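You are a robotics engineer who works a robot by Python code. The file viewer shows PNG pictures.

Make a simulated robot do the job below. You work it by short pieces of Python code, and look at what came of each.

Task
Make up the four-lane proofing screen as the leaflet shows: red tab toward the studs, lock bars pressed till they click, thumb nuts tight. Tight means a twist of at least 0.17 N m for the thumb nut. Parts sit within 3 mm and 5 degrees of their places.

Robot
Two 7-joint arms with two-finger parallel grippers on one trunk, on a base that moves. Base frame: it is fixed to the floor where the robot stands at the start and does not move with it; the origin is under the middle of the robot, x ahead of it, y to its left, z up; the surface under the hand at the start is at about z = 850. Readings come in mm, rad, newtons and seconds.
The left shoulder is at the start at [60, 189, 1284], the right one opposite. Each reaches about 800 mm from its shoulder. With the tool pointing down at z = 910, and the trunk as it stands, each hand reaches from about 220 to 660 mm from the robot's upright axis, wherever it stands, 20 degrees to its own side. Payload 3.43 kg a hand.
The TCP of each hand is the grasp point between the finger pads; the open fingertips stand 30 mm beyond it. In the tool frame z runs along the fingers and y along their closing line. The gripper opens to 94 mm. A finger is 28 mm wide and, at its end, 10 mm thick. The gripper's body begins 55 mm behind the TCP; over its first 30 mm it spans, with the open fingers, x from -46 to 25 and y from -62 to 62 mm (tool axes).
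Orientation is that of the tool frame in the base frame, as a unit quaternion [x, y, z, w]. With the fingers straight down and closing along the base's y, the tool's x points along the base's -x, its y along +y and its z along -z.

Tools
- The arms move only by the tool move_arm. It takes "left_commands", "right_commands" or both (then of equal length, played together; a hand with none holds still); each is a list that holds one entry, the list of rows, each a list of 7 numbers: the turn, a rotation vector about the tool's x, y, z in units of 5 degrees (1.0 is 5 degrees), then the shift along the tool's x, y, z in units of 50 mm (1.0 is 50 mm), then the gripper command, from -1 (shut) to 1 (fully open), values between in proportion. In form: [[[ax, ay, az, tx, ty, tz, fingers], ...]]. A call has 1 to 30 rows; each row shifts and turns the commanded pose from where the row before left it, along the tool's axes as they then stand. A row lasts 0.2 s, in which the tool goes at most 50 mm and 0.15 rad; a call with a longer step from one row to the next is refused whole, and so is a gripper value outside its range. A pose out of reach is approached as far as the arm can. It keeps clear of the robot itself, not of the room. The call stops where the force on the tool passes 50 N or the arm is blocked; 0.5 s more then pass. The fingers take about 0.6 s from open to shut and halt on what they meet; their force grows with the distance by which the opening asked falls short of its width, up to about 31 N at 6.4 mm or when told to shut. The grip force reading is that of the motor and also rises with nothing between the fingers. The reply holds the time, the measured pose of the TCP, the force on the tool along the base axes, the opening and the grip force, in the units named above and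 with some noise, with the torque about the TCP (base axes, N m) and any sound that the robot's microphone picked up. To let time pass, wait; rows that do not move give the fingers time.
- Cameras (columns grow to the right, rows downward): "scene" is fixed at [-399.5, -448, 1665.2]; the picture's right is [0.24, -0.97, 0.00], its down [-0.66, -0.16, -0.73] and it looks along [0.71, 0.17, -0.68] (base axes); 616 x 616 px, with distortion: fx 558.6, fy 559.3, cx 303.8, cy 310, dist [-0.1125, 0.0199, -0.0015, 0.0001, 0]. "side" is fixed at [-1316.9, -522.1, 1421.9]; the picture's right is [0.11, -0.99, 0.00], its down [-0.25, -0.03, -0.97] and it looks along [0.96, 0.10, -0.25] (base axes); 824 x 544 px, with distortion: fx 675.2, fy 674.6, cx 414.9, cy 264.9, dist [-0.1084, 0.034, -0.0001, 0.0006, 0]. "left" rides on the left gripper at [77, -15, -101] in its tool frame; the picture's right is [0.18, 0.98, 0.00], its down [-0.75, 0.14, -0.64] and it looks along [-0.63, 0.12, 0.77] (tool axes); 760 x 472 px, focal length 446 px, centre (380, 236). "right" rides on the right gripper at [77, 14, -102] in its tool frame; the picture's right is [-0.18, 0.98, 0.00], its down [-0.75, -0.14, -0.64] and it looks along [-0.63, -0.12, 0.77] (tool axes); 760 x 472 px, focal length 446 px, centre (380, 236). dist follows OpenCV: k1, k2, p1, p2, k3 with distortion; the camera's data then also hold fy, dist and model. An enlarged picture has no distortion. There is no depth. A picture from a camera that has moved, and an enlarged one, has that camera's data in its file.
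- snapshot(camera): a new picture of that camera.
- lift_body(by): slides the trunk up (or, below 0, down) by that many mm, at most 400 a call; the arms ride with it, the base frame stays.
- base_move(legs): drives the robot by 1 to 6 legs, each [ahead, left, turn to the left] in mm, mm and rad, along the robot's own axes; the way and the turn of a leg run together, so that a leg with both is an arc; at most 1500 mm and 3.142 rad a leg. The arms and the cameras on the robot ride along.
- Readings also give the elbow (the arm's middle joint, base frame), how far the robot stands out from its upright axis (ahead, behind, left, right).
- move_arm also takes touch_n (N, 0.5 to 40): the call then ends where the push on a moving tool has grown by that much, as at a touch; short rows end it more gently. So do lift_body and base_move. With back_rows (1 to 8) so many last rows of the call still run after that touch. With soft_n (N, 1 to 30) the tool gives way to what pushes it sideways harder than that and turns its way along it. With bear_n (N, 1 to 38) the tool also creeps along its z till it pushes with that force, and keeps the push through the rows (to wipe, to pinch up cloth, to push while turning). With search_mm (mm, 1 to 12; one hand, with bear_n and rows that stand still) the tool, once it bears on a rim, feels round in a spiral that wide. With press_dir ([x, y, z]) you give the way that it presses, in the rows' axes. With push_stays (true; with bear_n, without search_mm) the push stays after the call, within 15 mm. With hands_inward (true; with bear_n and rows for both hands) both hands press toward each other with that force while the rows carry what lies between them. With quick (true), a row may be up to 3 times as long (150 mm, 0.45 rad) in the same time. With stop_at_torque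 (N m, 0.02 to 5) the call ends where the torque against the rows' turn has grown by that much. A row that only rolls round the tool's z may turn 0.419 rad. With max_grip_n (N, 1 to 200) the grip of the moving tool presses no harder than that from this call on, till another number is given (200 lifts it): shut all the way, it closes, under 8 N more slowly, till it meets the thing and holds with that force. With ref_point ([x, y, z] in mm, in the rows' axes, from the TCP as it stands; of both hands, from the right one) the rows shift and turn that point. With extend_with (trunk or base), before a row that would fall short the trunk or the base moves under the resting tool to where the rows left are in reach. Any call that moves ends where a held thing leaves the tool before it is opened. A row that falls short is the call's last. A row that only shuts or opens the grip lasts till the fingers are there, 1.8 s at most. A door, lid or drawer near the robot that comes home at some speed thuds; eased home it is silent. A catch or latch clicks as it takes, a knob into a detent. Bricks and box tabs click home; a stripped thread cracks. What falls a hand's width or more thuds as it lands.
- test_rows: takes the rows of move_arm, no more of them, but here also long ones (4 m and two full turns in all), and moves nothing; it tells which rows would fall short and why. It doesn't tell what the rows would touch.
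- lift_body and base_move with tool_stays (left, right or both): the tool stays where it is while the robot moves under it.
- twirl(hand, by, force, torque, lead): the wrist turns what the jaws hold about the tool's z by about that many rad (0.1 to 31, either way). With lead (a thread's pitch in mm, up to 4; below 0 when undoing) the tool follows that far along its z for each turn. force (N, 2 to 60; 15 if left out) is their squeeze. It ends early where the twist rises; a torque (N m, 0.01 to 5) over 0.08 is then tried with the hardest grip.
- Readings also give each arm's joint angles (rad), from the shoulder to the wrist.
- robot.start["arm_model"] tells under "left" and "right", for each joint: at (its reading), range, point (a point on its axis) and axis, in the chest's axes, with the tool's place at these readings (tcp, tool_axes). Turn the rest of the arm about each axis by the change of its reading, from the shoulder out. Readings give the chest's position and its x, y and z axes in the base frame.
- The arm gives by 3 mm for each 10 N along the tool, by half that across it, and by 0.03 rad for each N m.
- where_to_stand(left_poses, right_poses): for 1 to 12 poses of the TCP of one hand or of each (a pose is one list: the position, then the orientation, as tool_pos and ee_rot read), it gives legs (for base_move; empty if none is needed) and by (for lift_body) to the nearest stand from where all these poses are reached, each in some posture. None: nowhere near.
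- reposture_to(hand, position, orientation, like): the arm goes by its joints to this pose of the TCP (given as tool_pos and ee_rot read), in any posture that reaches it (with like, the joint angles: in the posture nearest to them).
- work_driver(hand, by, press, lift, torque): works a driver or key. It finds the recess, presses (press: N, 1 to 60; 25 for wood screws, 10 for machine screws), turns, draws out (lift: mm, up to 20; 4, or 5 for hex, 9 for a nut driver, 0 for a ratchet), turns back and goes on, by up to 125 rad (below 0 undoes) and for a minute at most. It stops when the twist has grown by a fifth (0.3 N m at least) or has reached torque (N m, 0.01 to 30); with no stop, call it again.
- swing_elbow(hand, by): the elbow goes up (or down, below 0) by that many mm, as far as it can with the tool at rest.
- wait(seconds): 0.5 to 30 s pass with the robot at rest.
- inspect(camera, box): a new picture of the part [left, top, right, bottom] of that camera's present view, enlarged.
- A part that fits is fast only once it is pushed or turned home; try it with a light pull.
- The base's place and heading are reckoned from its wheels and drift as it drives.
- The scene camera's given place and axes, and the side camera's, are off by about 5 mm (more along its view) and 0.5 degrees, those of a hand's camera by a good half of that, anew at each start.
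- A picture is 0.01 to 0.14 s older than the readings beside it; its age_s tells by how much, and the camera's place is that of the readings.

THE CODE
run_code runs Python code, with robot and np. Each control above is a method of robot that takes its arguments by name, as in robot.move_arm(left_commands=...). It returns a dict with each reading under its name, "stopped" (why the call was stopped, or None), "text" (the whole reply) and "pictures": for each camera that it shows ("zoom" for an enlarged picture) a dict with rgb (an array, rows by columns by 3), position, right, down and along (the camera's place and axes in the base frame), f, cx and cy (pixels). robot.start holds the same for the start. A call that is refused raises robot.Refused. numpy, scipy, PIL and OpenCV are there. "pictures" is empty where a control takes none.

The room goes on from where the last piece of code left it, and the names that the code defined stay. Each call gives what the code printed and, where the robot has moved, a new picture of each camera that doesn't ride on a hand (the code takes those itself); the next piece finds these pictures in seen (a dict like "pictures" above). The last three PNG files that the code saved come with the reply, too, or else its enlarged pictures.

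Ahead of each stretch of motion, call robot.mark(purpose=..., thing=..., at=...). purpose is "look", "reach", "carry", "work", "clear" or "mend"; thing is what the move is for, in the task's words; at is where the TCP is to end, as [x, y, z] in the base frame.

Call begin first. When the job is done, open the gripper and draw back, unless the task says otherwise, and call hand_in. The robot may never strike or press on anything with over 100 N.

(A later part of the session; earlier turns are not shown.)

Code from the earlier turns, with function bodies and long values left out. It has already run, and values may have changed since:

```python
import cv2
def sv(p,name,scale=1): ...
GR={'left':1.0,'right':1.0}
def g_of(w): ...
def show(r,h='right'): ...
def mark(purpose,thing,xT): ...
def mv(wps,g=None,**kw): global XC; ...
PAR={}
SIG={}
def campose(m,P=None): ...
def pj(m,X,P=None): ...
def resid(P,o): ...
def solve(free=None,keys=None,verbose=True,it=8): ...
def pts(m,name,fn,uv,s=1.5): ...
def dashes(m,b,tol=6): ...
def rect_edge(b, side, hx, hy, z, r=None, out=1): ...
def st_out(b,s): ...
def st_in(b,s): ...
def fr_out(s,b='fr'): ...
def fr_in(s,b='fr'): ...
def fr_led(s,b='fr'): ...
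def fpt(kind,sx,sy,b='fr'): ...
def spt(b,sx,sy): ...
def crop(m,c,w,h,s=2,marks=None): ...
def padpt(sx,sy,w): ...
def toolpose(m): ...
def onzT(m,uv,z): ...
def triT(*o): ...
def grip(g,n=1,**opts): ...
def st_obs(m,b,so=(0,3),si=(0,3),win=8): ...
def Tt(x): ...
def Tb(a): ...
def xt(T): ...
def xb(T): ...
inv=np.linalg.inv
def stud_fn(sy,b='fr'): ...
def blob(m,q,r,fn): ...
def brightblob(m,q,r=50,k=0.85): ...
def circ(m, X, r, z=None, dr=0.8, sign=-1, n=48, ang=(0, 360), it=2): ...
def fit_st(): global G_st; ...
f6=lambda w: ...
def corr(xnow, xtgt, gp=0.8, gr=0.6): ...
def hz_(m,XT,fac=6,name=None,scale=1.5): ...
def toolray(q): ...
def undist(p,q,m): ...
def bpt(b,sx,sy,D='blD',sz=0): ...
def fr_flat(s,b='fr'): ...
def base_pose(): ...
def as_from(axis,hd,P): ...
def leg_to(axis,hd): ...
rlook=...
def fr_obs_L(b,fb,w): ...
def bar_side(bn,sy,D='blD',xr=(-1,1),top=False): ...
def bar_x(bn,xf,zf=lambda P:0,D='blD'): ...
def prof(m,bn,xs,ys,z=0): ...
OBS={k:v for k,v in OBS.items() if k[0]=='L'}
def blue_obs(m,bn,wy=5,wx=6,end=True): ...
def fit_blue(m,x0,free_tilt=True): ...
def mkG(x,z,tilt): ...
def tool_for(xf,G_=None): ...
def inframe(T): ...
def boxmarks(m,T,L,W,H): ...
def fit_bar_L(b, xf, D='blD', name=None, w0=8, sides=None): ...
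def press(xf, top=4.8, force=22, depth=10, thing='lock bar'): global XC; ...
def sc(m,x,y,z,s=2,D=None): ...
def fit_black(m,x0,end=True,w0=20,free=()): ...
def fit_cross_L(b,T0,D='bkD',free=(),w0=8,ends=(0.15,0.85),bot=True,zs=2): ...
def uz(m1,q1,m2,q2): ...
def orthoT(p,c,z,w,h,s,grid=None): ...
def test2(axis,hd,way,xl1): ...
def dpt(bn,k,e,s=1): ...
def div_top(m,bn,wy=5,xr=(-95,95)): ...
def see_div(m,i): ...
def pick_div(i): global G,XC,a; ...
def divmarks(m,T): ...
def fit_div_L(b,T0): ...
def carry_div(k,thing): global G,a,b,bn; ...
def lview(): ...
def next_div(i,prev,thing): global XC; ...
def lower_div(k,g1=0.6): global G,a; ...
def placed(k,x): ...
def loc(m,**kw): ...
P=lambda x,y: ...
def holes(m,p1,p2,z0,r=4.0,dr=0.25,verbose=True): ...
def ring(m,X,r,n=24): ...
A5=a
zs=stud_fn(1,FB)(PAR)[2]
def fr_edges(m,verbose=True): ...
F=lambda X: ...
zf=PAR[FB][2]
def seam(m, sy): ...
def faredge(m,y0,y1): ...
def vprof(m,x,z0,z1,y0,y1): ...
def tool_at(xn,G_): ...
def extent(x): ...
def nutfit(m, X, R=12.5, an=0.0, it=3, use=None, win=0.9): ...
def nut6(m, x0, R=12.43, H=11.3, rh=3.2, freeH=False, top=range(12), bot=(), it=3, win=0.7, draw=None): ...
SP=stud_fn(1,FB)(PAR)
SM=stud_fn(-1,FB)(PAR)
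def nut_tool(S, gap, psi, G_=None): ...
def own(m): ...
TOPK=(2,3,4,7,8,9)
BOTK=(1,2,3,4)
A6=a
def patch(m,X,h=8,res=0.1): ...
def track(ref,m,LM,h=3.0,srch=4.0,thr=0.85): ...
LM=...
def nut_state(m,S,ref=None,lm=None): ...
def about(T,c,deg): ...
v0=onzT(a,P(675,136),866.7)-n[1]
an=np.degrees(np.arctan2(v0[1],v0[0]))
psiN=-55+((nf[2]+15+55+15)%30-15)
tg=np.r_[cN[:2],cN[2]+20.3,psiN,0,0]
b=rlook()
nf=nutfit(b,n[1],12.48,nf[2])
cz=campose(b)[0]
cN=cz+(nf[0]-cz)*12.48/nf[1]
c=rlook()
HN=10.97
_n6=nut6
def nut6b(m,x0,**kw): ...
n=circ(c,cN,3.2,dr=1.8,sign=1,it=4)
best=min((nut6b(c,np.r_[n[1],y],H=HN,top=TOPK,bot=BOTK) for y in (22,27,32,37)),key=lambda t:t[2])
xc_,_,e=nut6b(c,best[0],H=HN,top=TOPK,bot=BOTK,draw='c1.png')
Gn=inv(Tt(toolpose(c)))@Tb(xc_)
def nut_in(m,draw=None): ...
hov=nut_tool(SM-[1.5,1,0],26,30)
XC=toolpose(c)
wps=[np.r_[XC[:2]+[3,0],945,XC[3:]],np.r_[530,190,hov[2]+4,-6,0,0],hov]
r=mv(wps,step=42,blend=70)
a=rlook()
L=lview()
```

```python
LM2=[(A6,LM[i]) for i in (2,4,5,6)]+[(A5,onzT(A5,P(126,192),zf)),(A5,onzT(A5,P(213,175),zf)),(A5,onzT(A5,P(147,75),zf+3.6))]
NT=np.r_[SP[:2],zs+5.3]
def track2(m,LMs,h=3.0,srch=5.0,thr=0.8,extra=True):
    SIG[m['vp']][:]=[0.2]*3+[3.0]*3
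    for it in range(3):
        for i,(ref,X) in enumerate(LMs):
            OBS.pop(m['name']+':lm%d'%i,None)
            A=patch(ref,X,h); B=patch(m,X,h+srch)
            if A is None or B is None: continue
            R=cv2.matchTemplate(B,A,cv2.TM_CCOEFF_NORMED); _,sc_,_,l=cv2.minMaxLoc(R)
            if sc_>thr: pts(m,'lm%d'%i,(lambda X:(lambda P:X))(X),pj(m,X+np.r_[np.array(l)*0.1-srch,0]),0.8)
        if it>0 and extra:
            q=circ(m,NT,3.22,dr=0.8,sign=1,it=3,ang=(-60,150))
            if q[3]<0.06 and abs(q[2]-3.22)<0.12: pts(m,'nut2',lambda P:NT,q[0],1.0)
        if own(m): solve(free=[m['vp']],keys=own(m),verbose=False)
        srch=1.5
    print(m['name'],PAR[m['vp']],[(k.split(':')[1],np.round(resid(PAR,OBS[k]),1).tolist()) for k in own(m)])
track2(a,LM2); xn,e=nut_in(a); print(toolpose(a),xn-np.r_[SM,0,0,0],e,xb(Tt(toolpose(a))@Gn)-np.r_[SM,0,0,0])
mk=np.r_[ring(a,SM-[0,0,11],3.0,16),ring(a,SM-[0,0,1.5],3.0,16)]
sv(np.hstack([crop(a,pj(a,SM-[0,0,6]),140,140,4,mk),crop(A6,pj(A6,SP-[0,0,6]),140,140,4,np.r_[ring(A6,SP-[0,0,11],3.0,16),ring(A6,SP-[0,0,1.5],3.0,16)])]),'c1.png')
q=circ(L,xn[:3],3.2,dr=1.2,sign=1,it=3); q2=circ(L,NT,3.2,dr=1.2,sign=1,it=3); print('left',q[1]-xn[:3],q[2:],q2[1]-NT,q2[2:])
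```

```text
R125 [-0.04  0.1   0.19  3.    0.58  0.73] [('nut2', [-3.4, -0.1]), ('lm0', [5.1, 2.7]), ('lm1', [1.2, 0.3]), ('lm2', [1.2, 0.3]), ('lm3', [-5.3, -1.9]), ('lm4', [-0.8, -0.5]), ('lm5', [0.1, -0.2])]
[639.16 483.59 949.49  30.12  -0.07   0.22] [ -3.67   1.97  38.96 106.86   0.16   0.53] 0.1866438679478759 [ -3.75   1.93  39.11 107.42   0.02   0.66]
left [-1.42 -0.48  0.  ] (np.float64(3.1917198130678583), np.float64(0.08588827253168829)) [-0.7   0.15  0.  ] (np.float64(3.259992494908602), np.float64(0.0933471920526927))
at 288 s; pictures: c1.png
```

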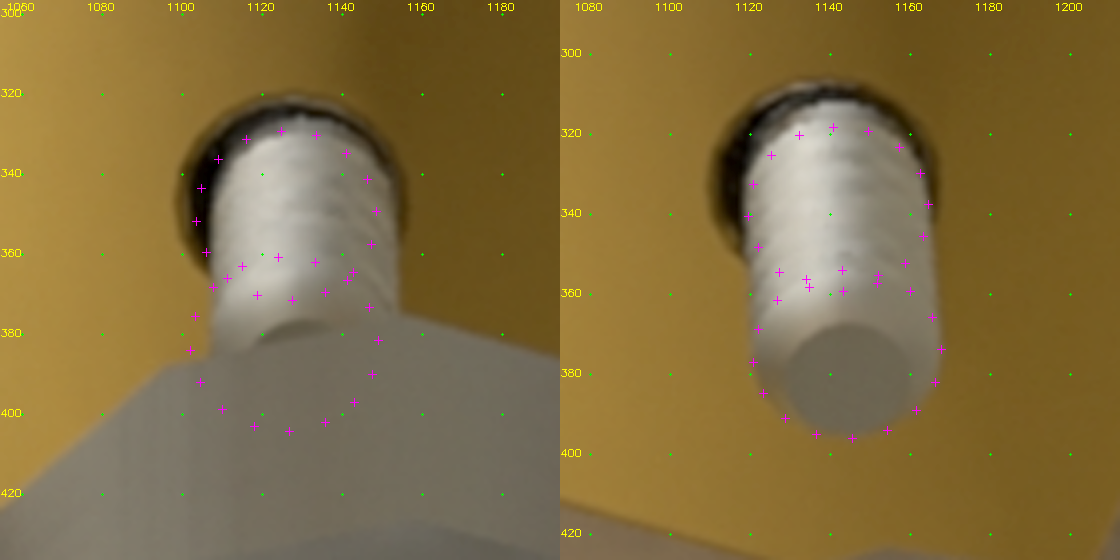

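```python
q=pj(a,SM)+[4.0,2.4]
for k in own(a):
    if k.split(':')[1] in('lm3','lm6'): OBS.pop(k)
    else: OBS[k]['s']=2.5
pts(a,'stud',lambda P:SM,q,0.3); solve(free=[a['vp']],keys=own(a))
print([(k.split(':')[1],np.round(resid(PAR,OBS[k]),1).tolist()) for k in own(a)])
A7=a; xn,e=nut_in(a); print(xn-np.r_[SM,0,0,0])
LM3=[(a,onzT(a,P(*p_),z_)) for p_,z_ in (((632,143),zf+7.2),((192,85),zf-0.4),((314,126),zf-0.4),((1209,418),zf-0.4),((1141,396),zf-0.4),((931,327),zs+5.3),((988,267),zf+7.2))]
def upright(S,gap,psi):
    x=np.array([0,0,0,psi,0,0.]); foot=Gn[:3,3]-Gn[:3,2]*12; x[:3]=S+[0,0,gap+4]-Tt(x)[:3,:3]@foot; return x
tg=upright(SM,2.5,30.1); print(tg,toolpose(a))
XC=corr(toolpose(a),tg,0.8,0.5)
r=mv([tg+[0,0,8,0,0,0],tg],blend=5,opts=dict(touch_n=3))
b=rlook(); track2(b,LM3,extra=False); xn,e=nut_in(b); print(toolpose(b)-tg,xn-np.r_[SM,0,0,0],e)
sv(crop(b,pj(b,SM),450,400,2.5,ring(b,SM-[0,0,11],3.0,16)),'a.png')
L=lview(); zz=hz_(L,np.array([642,500,895.]),6,'z1.png')
q=circ(L,xn[:3],3.2,dr=1.2,sign=1,it=3); q2=circ(L,NT,3.2,dr=1.2,sign=1,it=3); print('left',q[1]-xn[:3],q[2:],q2[1]-NT,q2[2:])
```

```text
v_R125 [ 0.08 -0.19  0.08  1.56 -0.11  0.86] +- [0.17 0.1  0.09 0.34 0.53 0.32]
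[('nut2', [-0.0, 0.7]), ('lm0', [3.1, 1.7]), ('lm1', [0.1, 0.0]), ('lm2', [0.4, 0.2]), ('lm4', [-0.3, 0.4]), ('lm5', [0.4, 0.6]), ('stud', [-0.2, -0.4])]
[ -3.63   1.24  38.58 107.     0.06   0.25]
[642.9  481.67 928.88  30.1    0.     0.  ] [639.19 482.75 949.11  30.23   0.1   -0.05]
stop: None | x [642.08 480.62 931.2   29.98  -0.    -0.  ] w 23.0 gf 31.2 F [ 0.02 -0.71 -0.4 ] M [ 0.02 -0.01 -0.01] t 289.4
   right joints allow a turn about the tool's z of: [2.793, -3.142]
   meas-cmd [-0.82 -1.05  2.32 -0.12 -0.   -0.  ]
R127 [ 0.02 -0.17  0.11  0.95  1.03  1.9 ] [('lm0', [-0.2, 1.0]), ('lm1', [0.0, -0.2]), ('lm2', [0.1, -0.1]), ('lm3', [0.1, 0.1]), ('lm4', [0.1, 0.1]), ('lm5', [0.1, 0.1]), ('lm6', [-0.1, -1.0])]
[ 0.18  0.22  1.41  0.12  0.13 -0.01] [  0.23   0.37  19.79 106.81  -0.13   0.65] 0.23707872985221212
left [-0.75  0.12  0.  ] (np.float64(3.1833466057738904), np.float64(0.138317528533354)) [-0.64  0.15  0.  ] (np.float64(3.2429563226030726), np.float64(0.07872858691009155))
at 289 s; pictures: scene, side, a.png, z1.png
```

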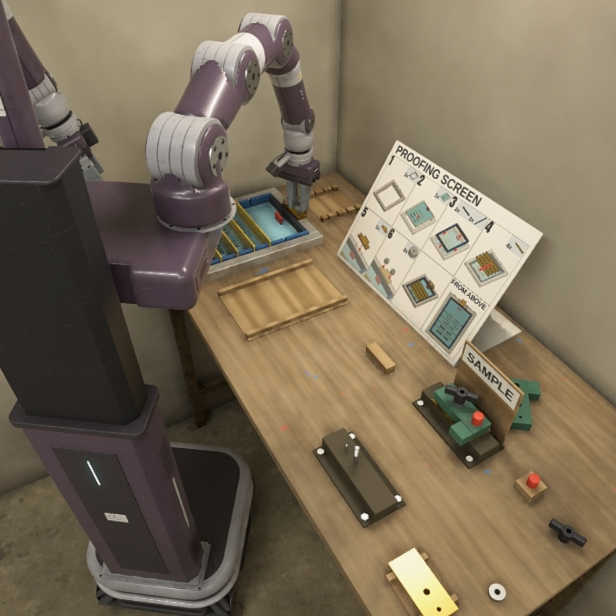

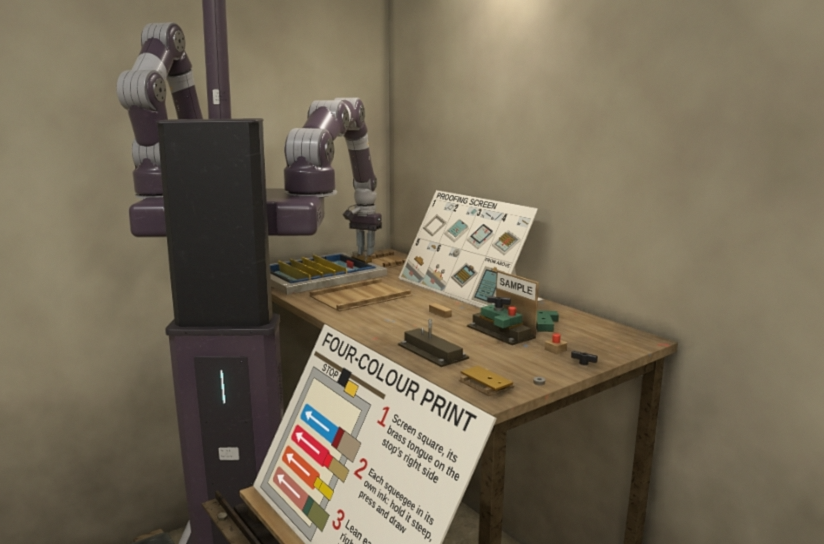

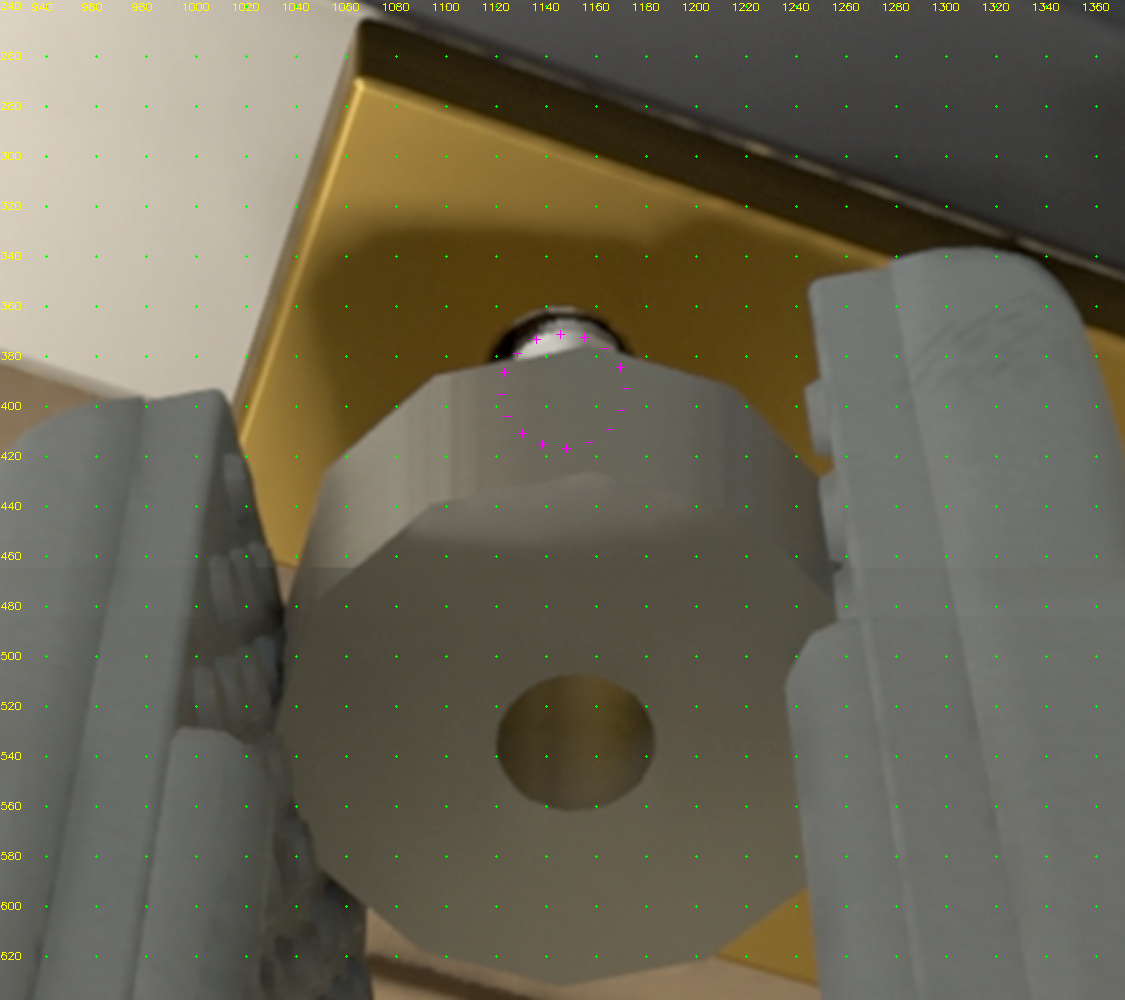

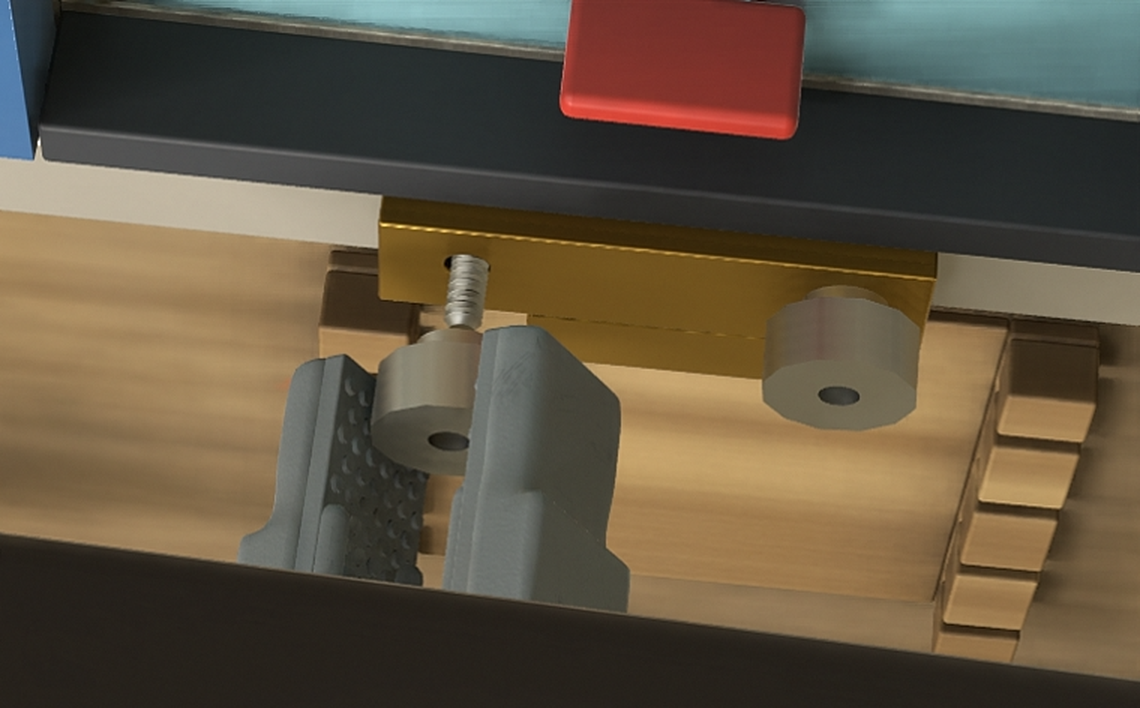

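```python
t1=upright(SM,1.5,30.2); t2=upright(SM,-8.5,30.2)
XC=corr(toolpose(b),t1,0.9,0.0)
r=mv([t1,t2],step=2,blend=0.5,ramp=1,opts=dict(touch_n=3.5))
b=rlook(); track2(b,LM3,extra=False); xn,e=nut_in(b); print(toolpose(b),xn-np.r_[SM,0,0,0],e)
L=lview(); zz=hz_(L,np.array([642,500,895.]),6,'z1.png')
q=circ(L,xn[:3],3.2,dr=1.2,sign=1,it=3); q2=circ(L,NT,3.2,dr=1.2,sign=1,it=3); print('left',q[1]-xn[:3],q[2:],q2[1]-NT,q2[2:])
```

```text
stop: stopped in row 7 (right hand): the force on the tool changed by as much as was asked; the commanded pose now lies on the row's line, as far along as the tool got | x [641.98 479.2  919.9   29.98  -0.02  -0.11] w 22.2 gf 30.5 F [-1.32  1.23 -0.4 ] M [ 0.06  0.07 -0.01] t 291.5
   right joints allow a turn about the tool's z of: [2.793, -3.142] / stopped in row 7 (right hand): the force on the tool changed by as much as was asked; the commanded pose now lies on the row's line, as far along as the tool got
   meas-cmd [-0.92 -2.47  2.02 -0.22 -0.02 -0.11]
R129 [-0.02 -0.18  0.06  2.13 -0.38  1.35] [('lm0', [-0.2, 1.0]), ('lm1', [0.5, -0.1]), ('lm2', [-0.5, -0.4]), ('lm3', [-0.3, -0.1]), ('lm4', [0.5, 0.2]), ('lm5', [0.2, 0.2]), ('lm6', [-0.1, -1.0])]
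[642.76 481.8  919.25  30.3    0.04  -0.14] [ -0.47   0.07   8.87 100.03   0.03   0.14] 0.3155551207018277
left [-1.44  0.08  0.  ] (np.float64(3.132140156731514), np.float64(0.10270295312242705)) [-0.79  0.12  0.  ] (np.float64(3.3166869453733496), np.float64(0.08473585199224076))
at 292 s; pictures: scene, side, z1.png
```

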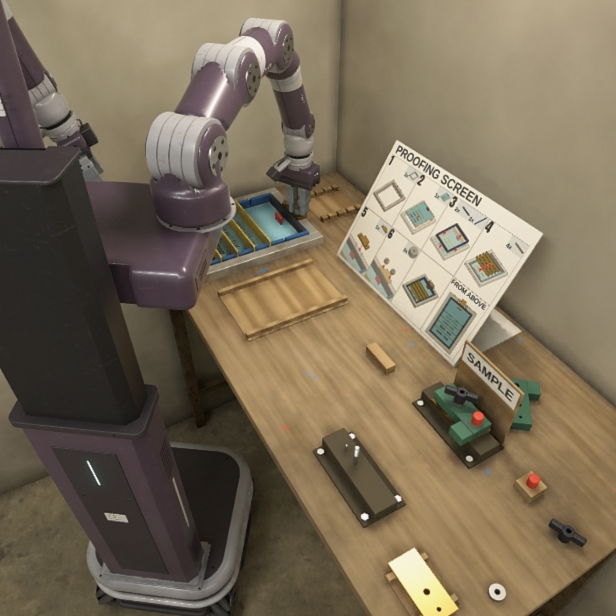

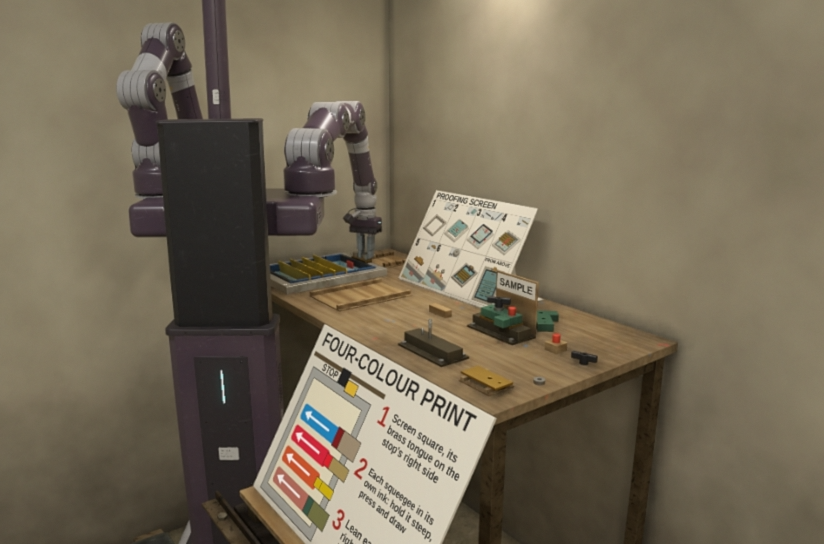

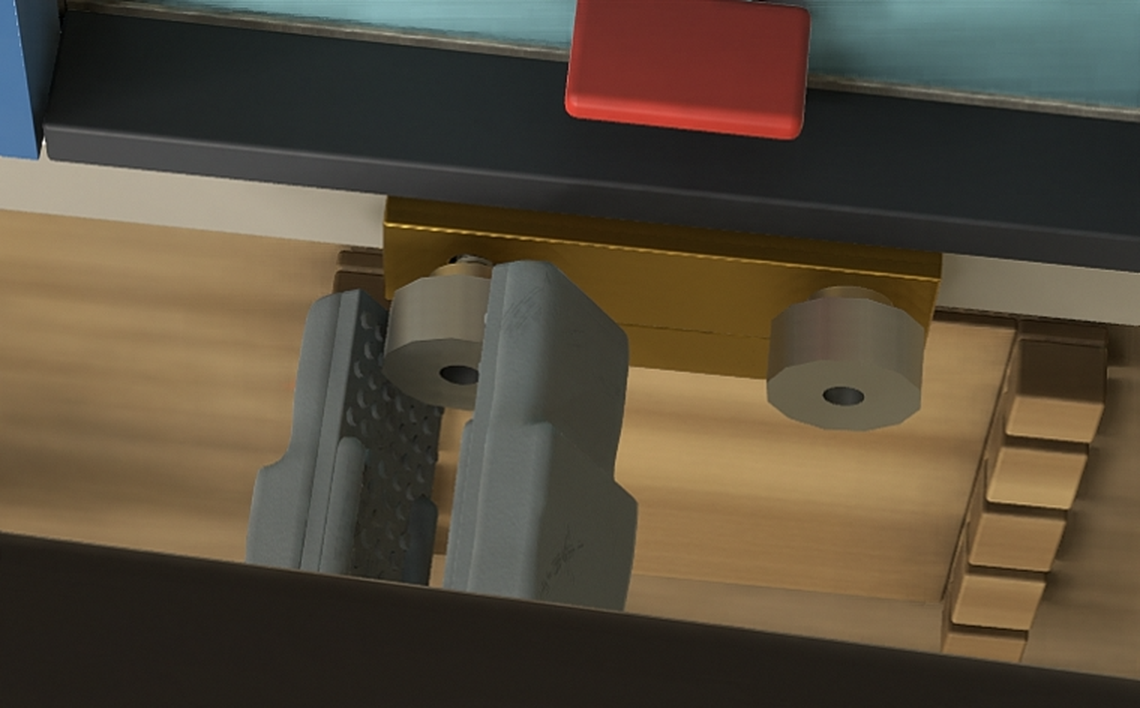

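```python
mark('work','second thumb nut',np.r_[SM[:2],916])
ang=[6,12,17,17,17,17,16,12,6]
r=robot.move_arm(right_commands=[[[0,0,d/5,0,0,0,-1] for d in ang]],bear_n=4,stop_at_torque=0.15); show(r)
b=rlook(); xn,e=nut_in(b); print(toolpose(b),xn-np.r_[SM,0,0,0],e,(inv(Tt(toolpose(b)))@np.r_[xn[:3],1])[:3])
Fl=np.hypot(*r['right_wrist_force'][:2])
if r['stopped'] is None and Fl<8:
    r=robot.twirl(hand='right',by=25,force=15,torque=0.25,lead=1.0); show(r)
c=rlook(); sv(c['rgb'],'a.png',0.6)
L=lview(); zz=hz_(L,np.array([642,511,890.]),6,'z1.png')
```

```text
stop: None | x [641.33 479.68 920.1  -90.44  -0.    -0.  ] w 22.2 gf 31.3 F [-2.84  0.33  5.3 ] M [-0.01  0.05  0.04] t 293.8
   right joints allow a turn about the tool's z of: [0.698, -5.236]
[641.39 479.03 920.32 -90.4   -0.08   0.06] [-0.71 -0.58 10.72 -3.1   0.06  0.04] 0.2759539418776571 [ 1.65  0.12 18.07]
stop: the twist at the wrist rose to the torque asked for | x [642.7  479.09 914.5   50.9   -0.2   -0.81] w 36.0 gf 0.1 F [ 0.93 -0.18  0.1 ] M [ 0.03  0.   -0.01] t 341.9
   fingers rolled: 17.418 / strokes: 8 / stopped: the twist at the wrist rose to the torque asked for
at 342 s; pictures: scene, side, a.png, z1.png
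```

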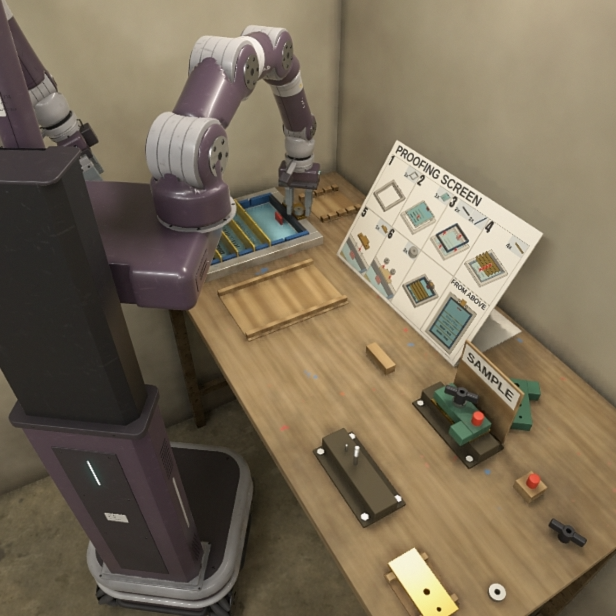

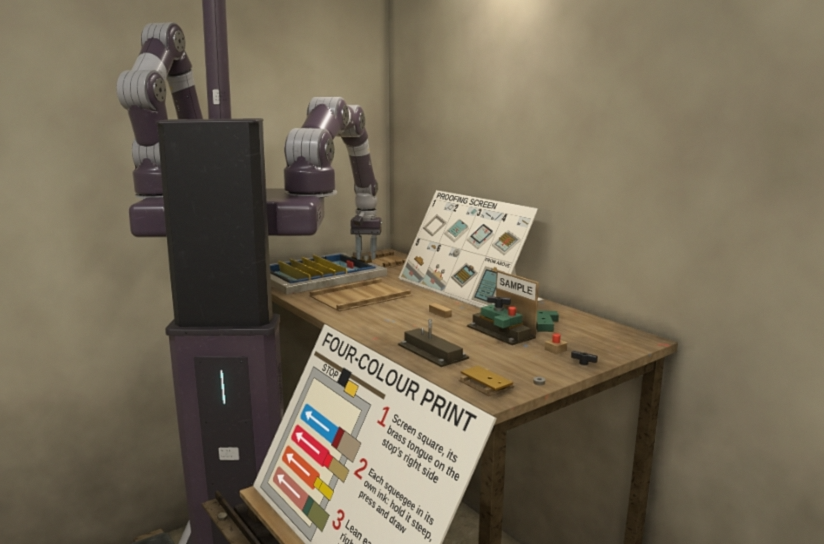

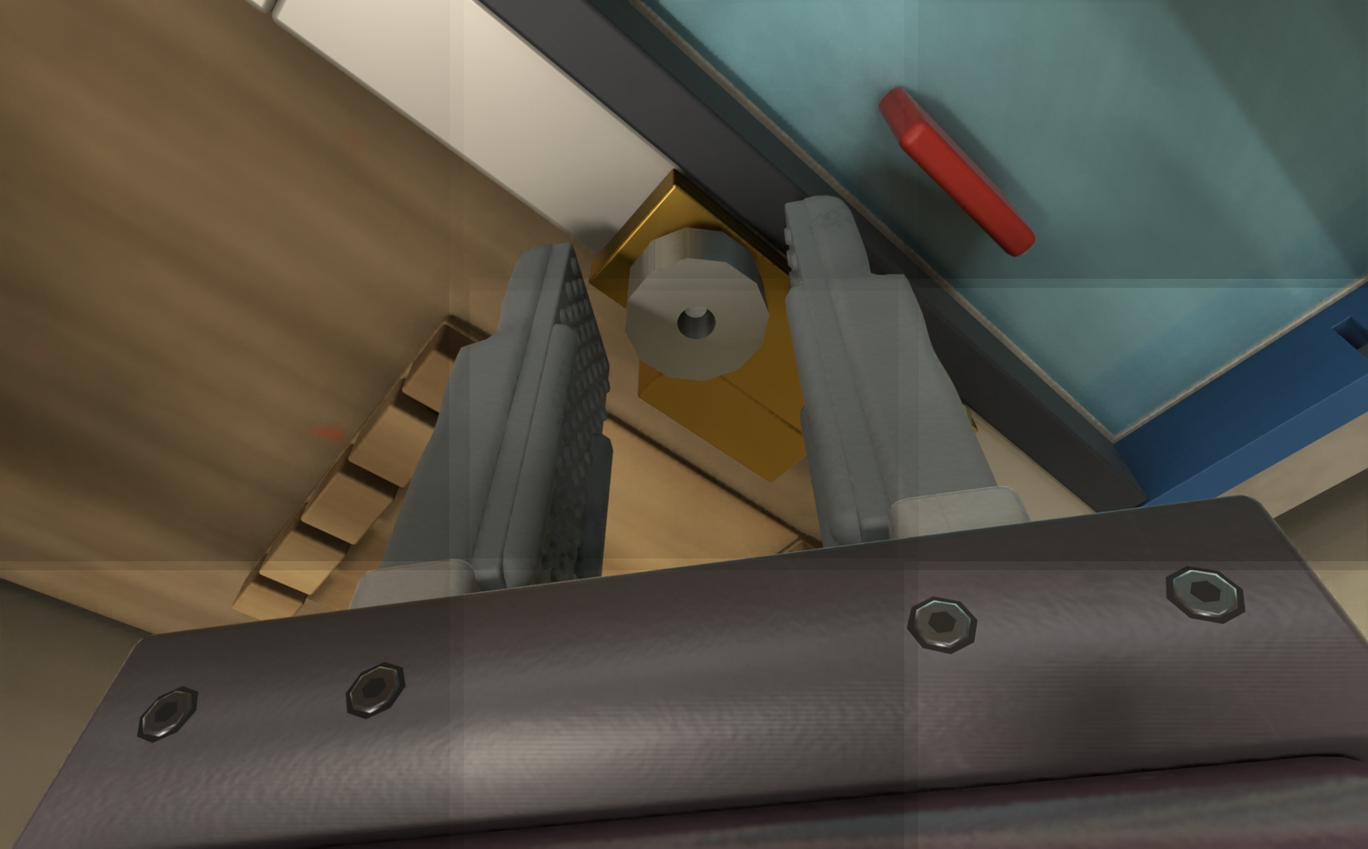

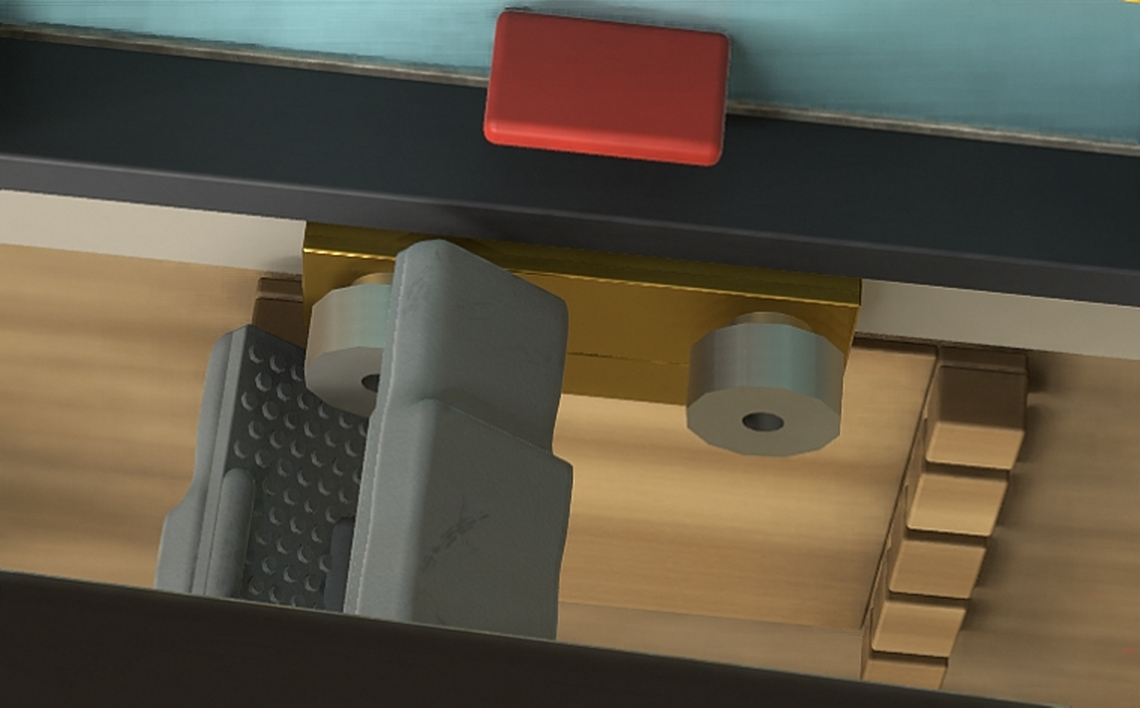

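```python
C7=c
XC=toolpose(c); GR['right']=g_of(36)
end=np.array([520,385,1060,XC[3],0,0])
mark('clear','finished screen',end)
r=mv([np.r_[XC[:2],975,XC[3],0,0],end],g=1,gspan=(0.35,0.9),step=40,blend=28)
a=rlook(); sv(a['rgb'],'a.png',0.6)
L=lview(); sv(crop(L,(1130,480),1100,900,1.2),'c1.png')
q=circ(L,np.r_[SM[:2],zs+5.3],3.2,dr=1.5,sign=1,it=3); q2=circ(L,NT,3.2,dr=1.5,sign=1,it=3); print('left: nuts in frame',F(q[1]),F(q2[1]))
zz=hz_(L,np.array([642,511,885.]),6,'z1.png')
```

```text
stop: None | x [ 517.58  384.37 1058.7    50.9     0.35   -0.1 ] w 94.1 gf 0.1 F [-0.39  1.05  0.6 ] M [-0.01 -0.02  0.  ] t 344.1
   right joints allow a turn about the tool's z of: [3.142, -2.793]
   meas-cmd [-2.42 -0.63 -1.3   0.12  0.35 -0.1 ]
left: nuts in frame [161.53 -29.8   23.72] [161.54  30.11  23.72]
at 344 s; pictures: scene, side, a.png, c1.png, z1.png
```

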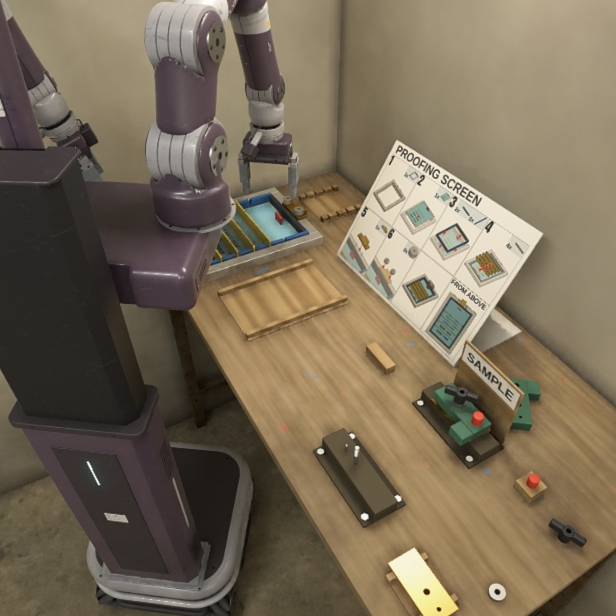

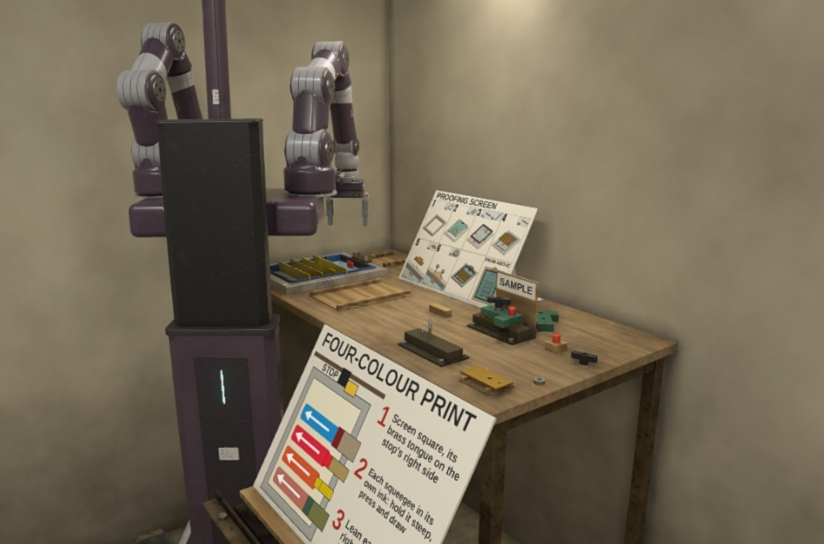

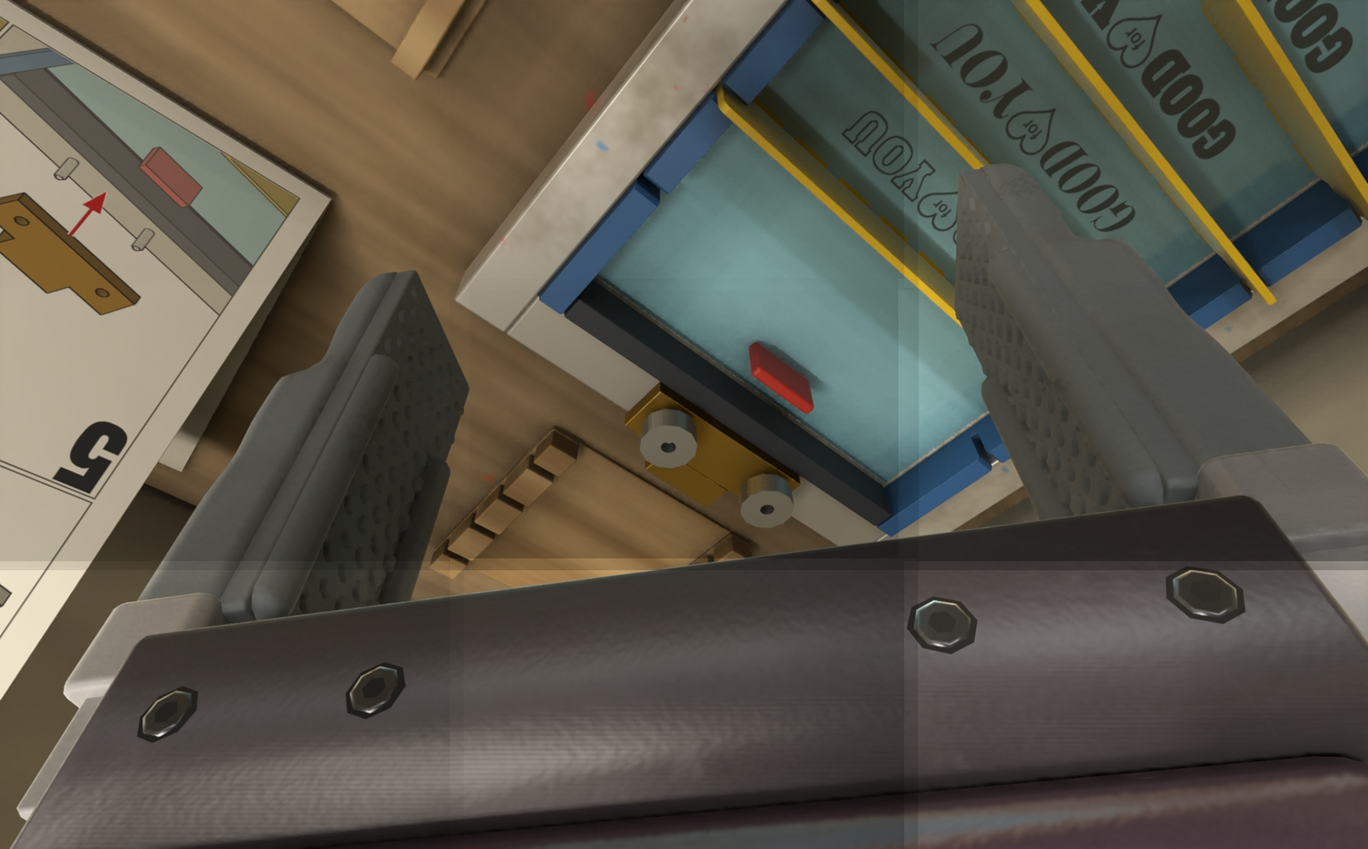

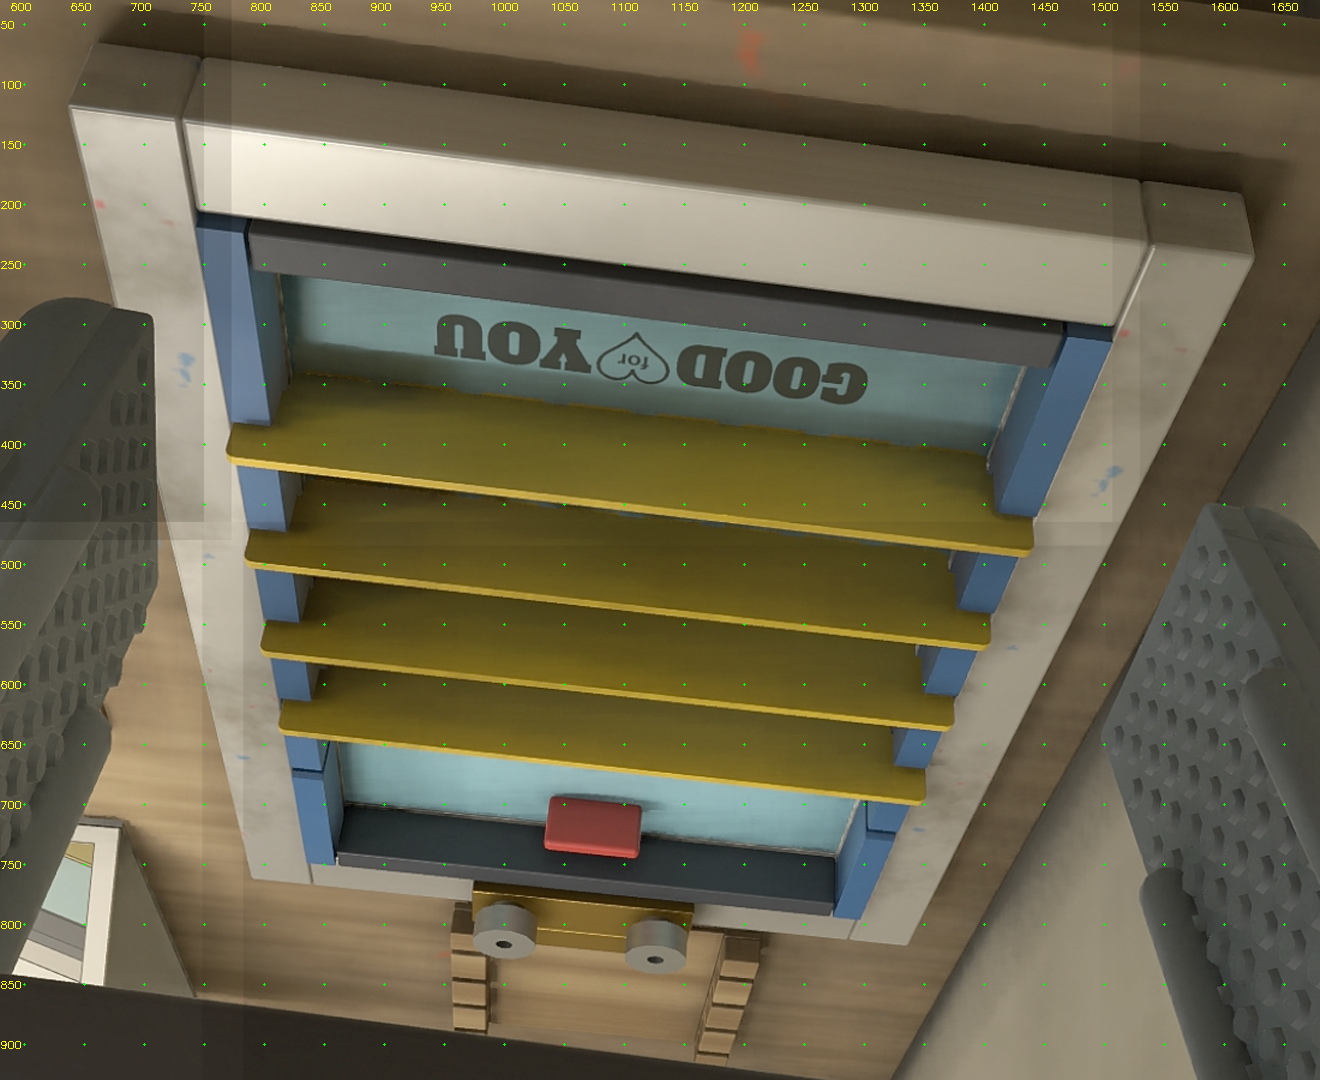

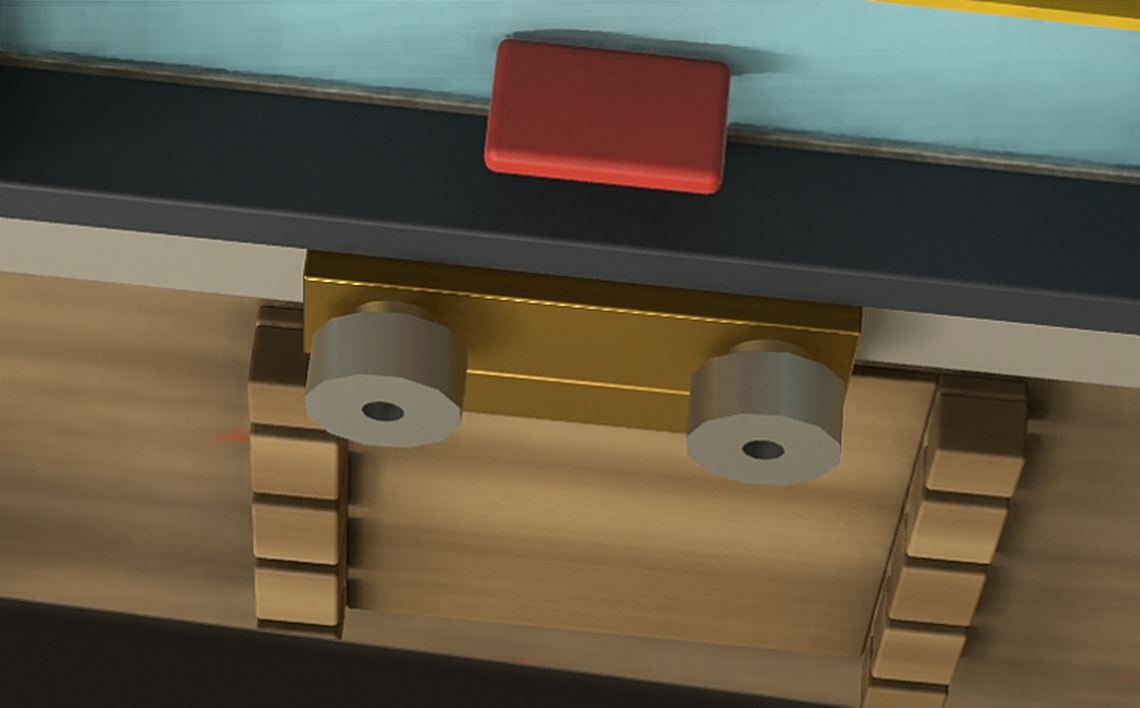

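```python
s0=robot.start['pictures']['scene']['rgb']; s1_=robot.snapshot(camera='scene')['pictures']['scene']['rgb']
sv(np.hstack([s0,s1_]),'c1.png',1.1)
z1=robot.inspect(camera='scene',box=[330,135,550,370])['pictures']['zoom']; sv(z1,'z1.png',1.8)
z2=robot.inspect(camera='scene',box=[395,240,515,360])['pictures']['zoom']; sv(z2,'a.png',1.7)
```

```text
at 344 s; pictures: c1.png, z1.png, a.png
```

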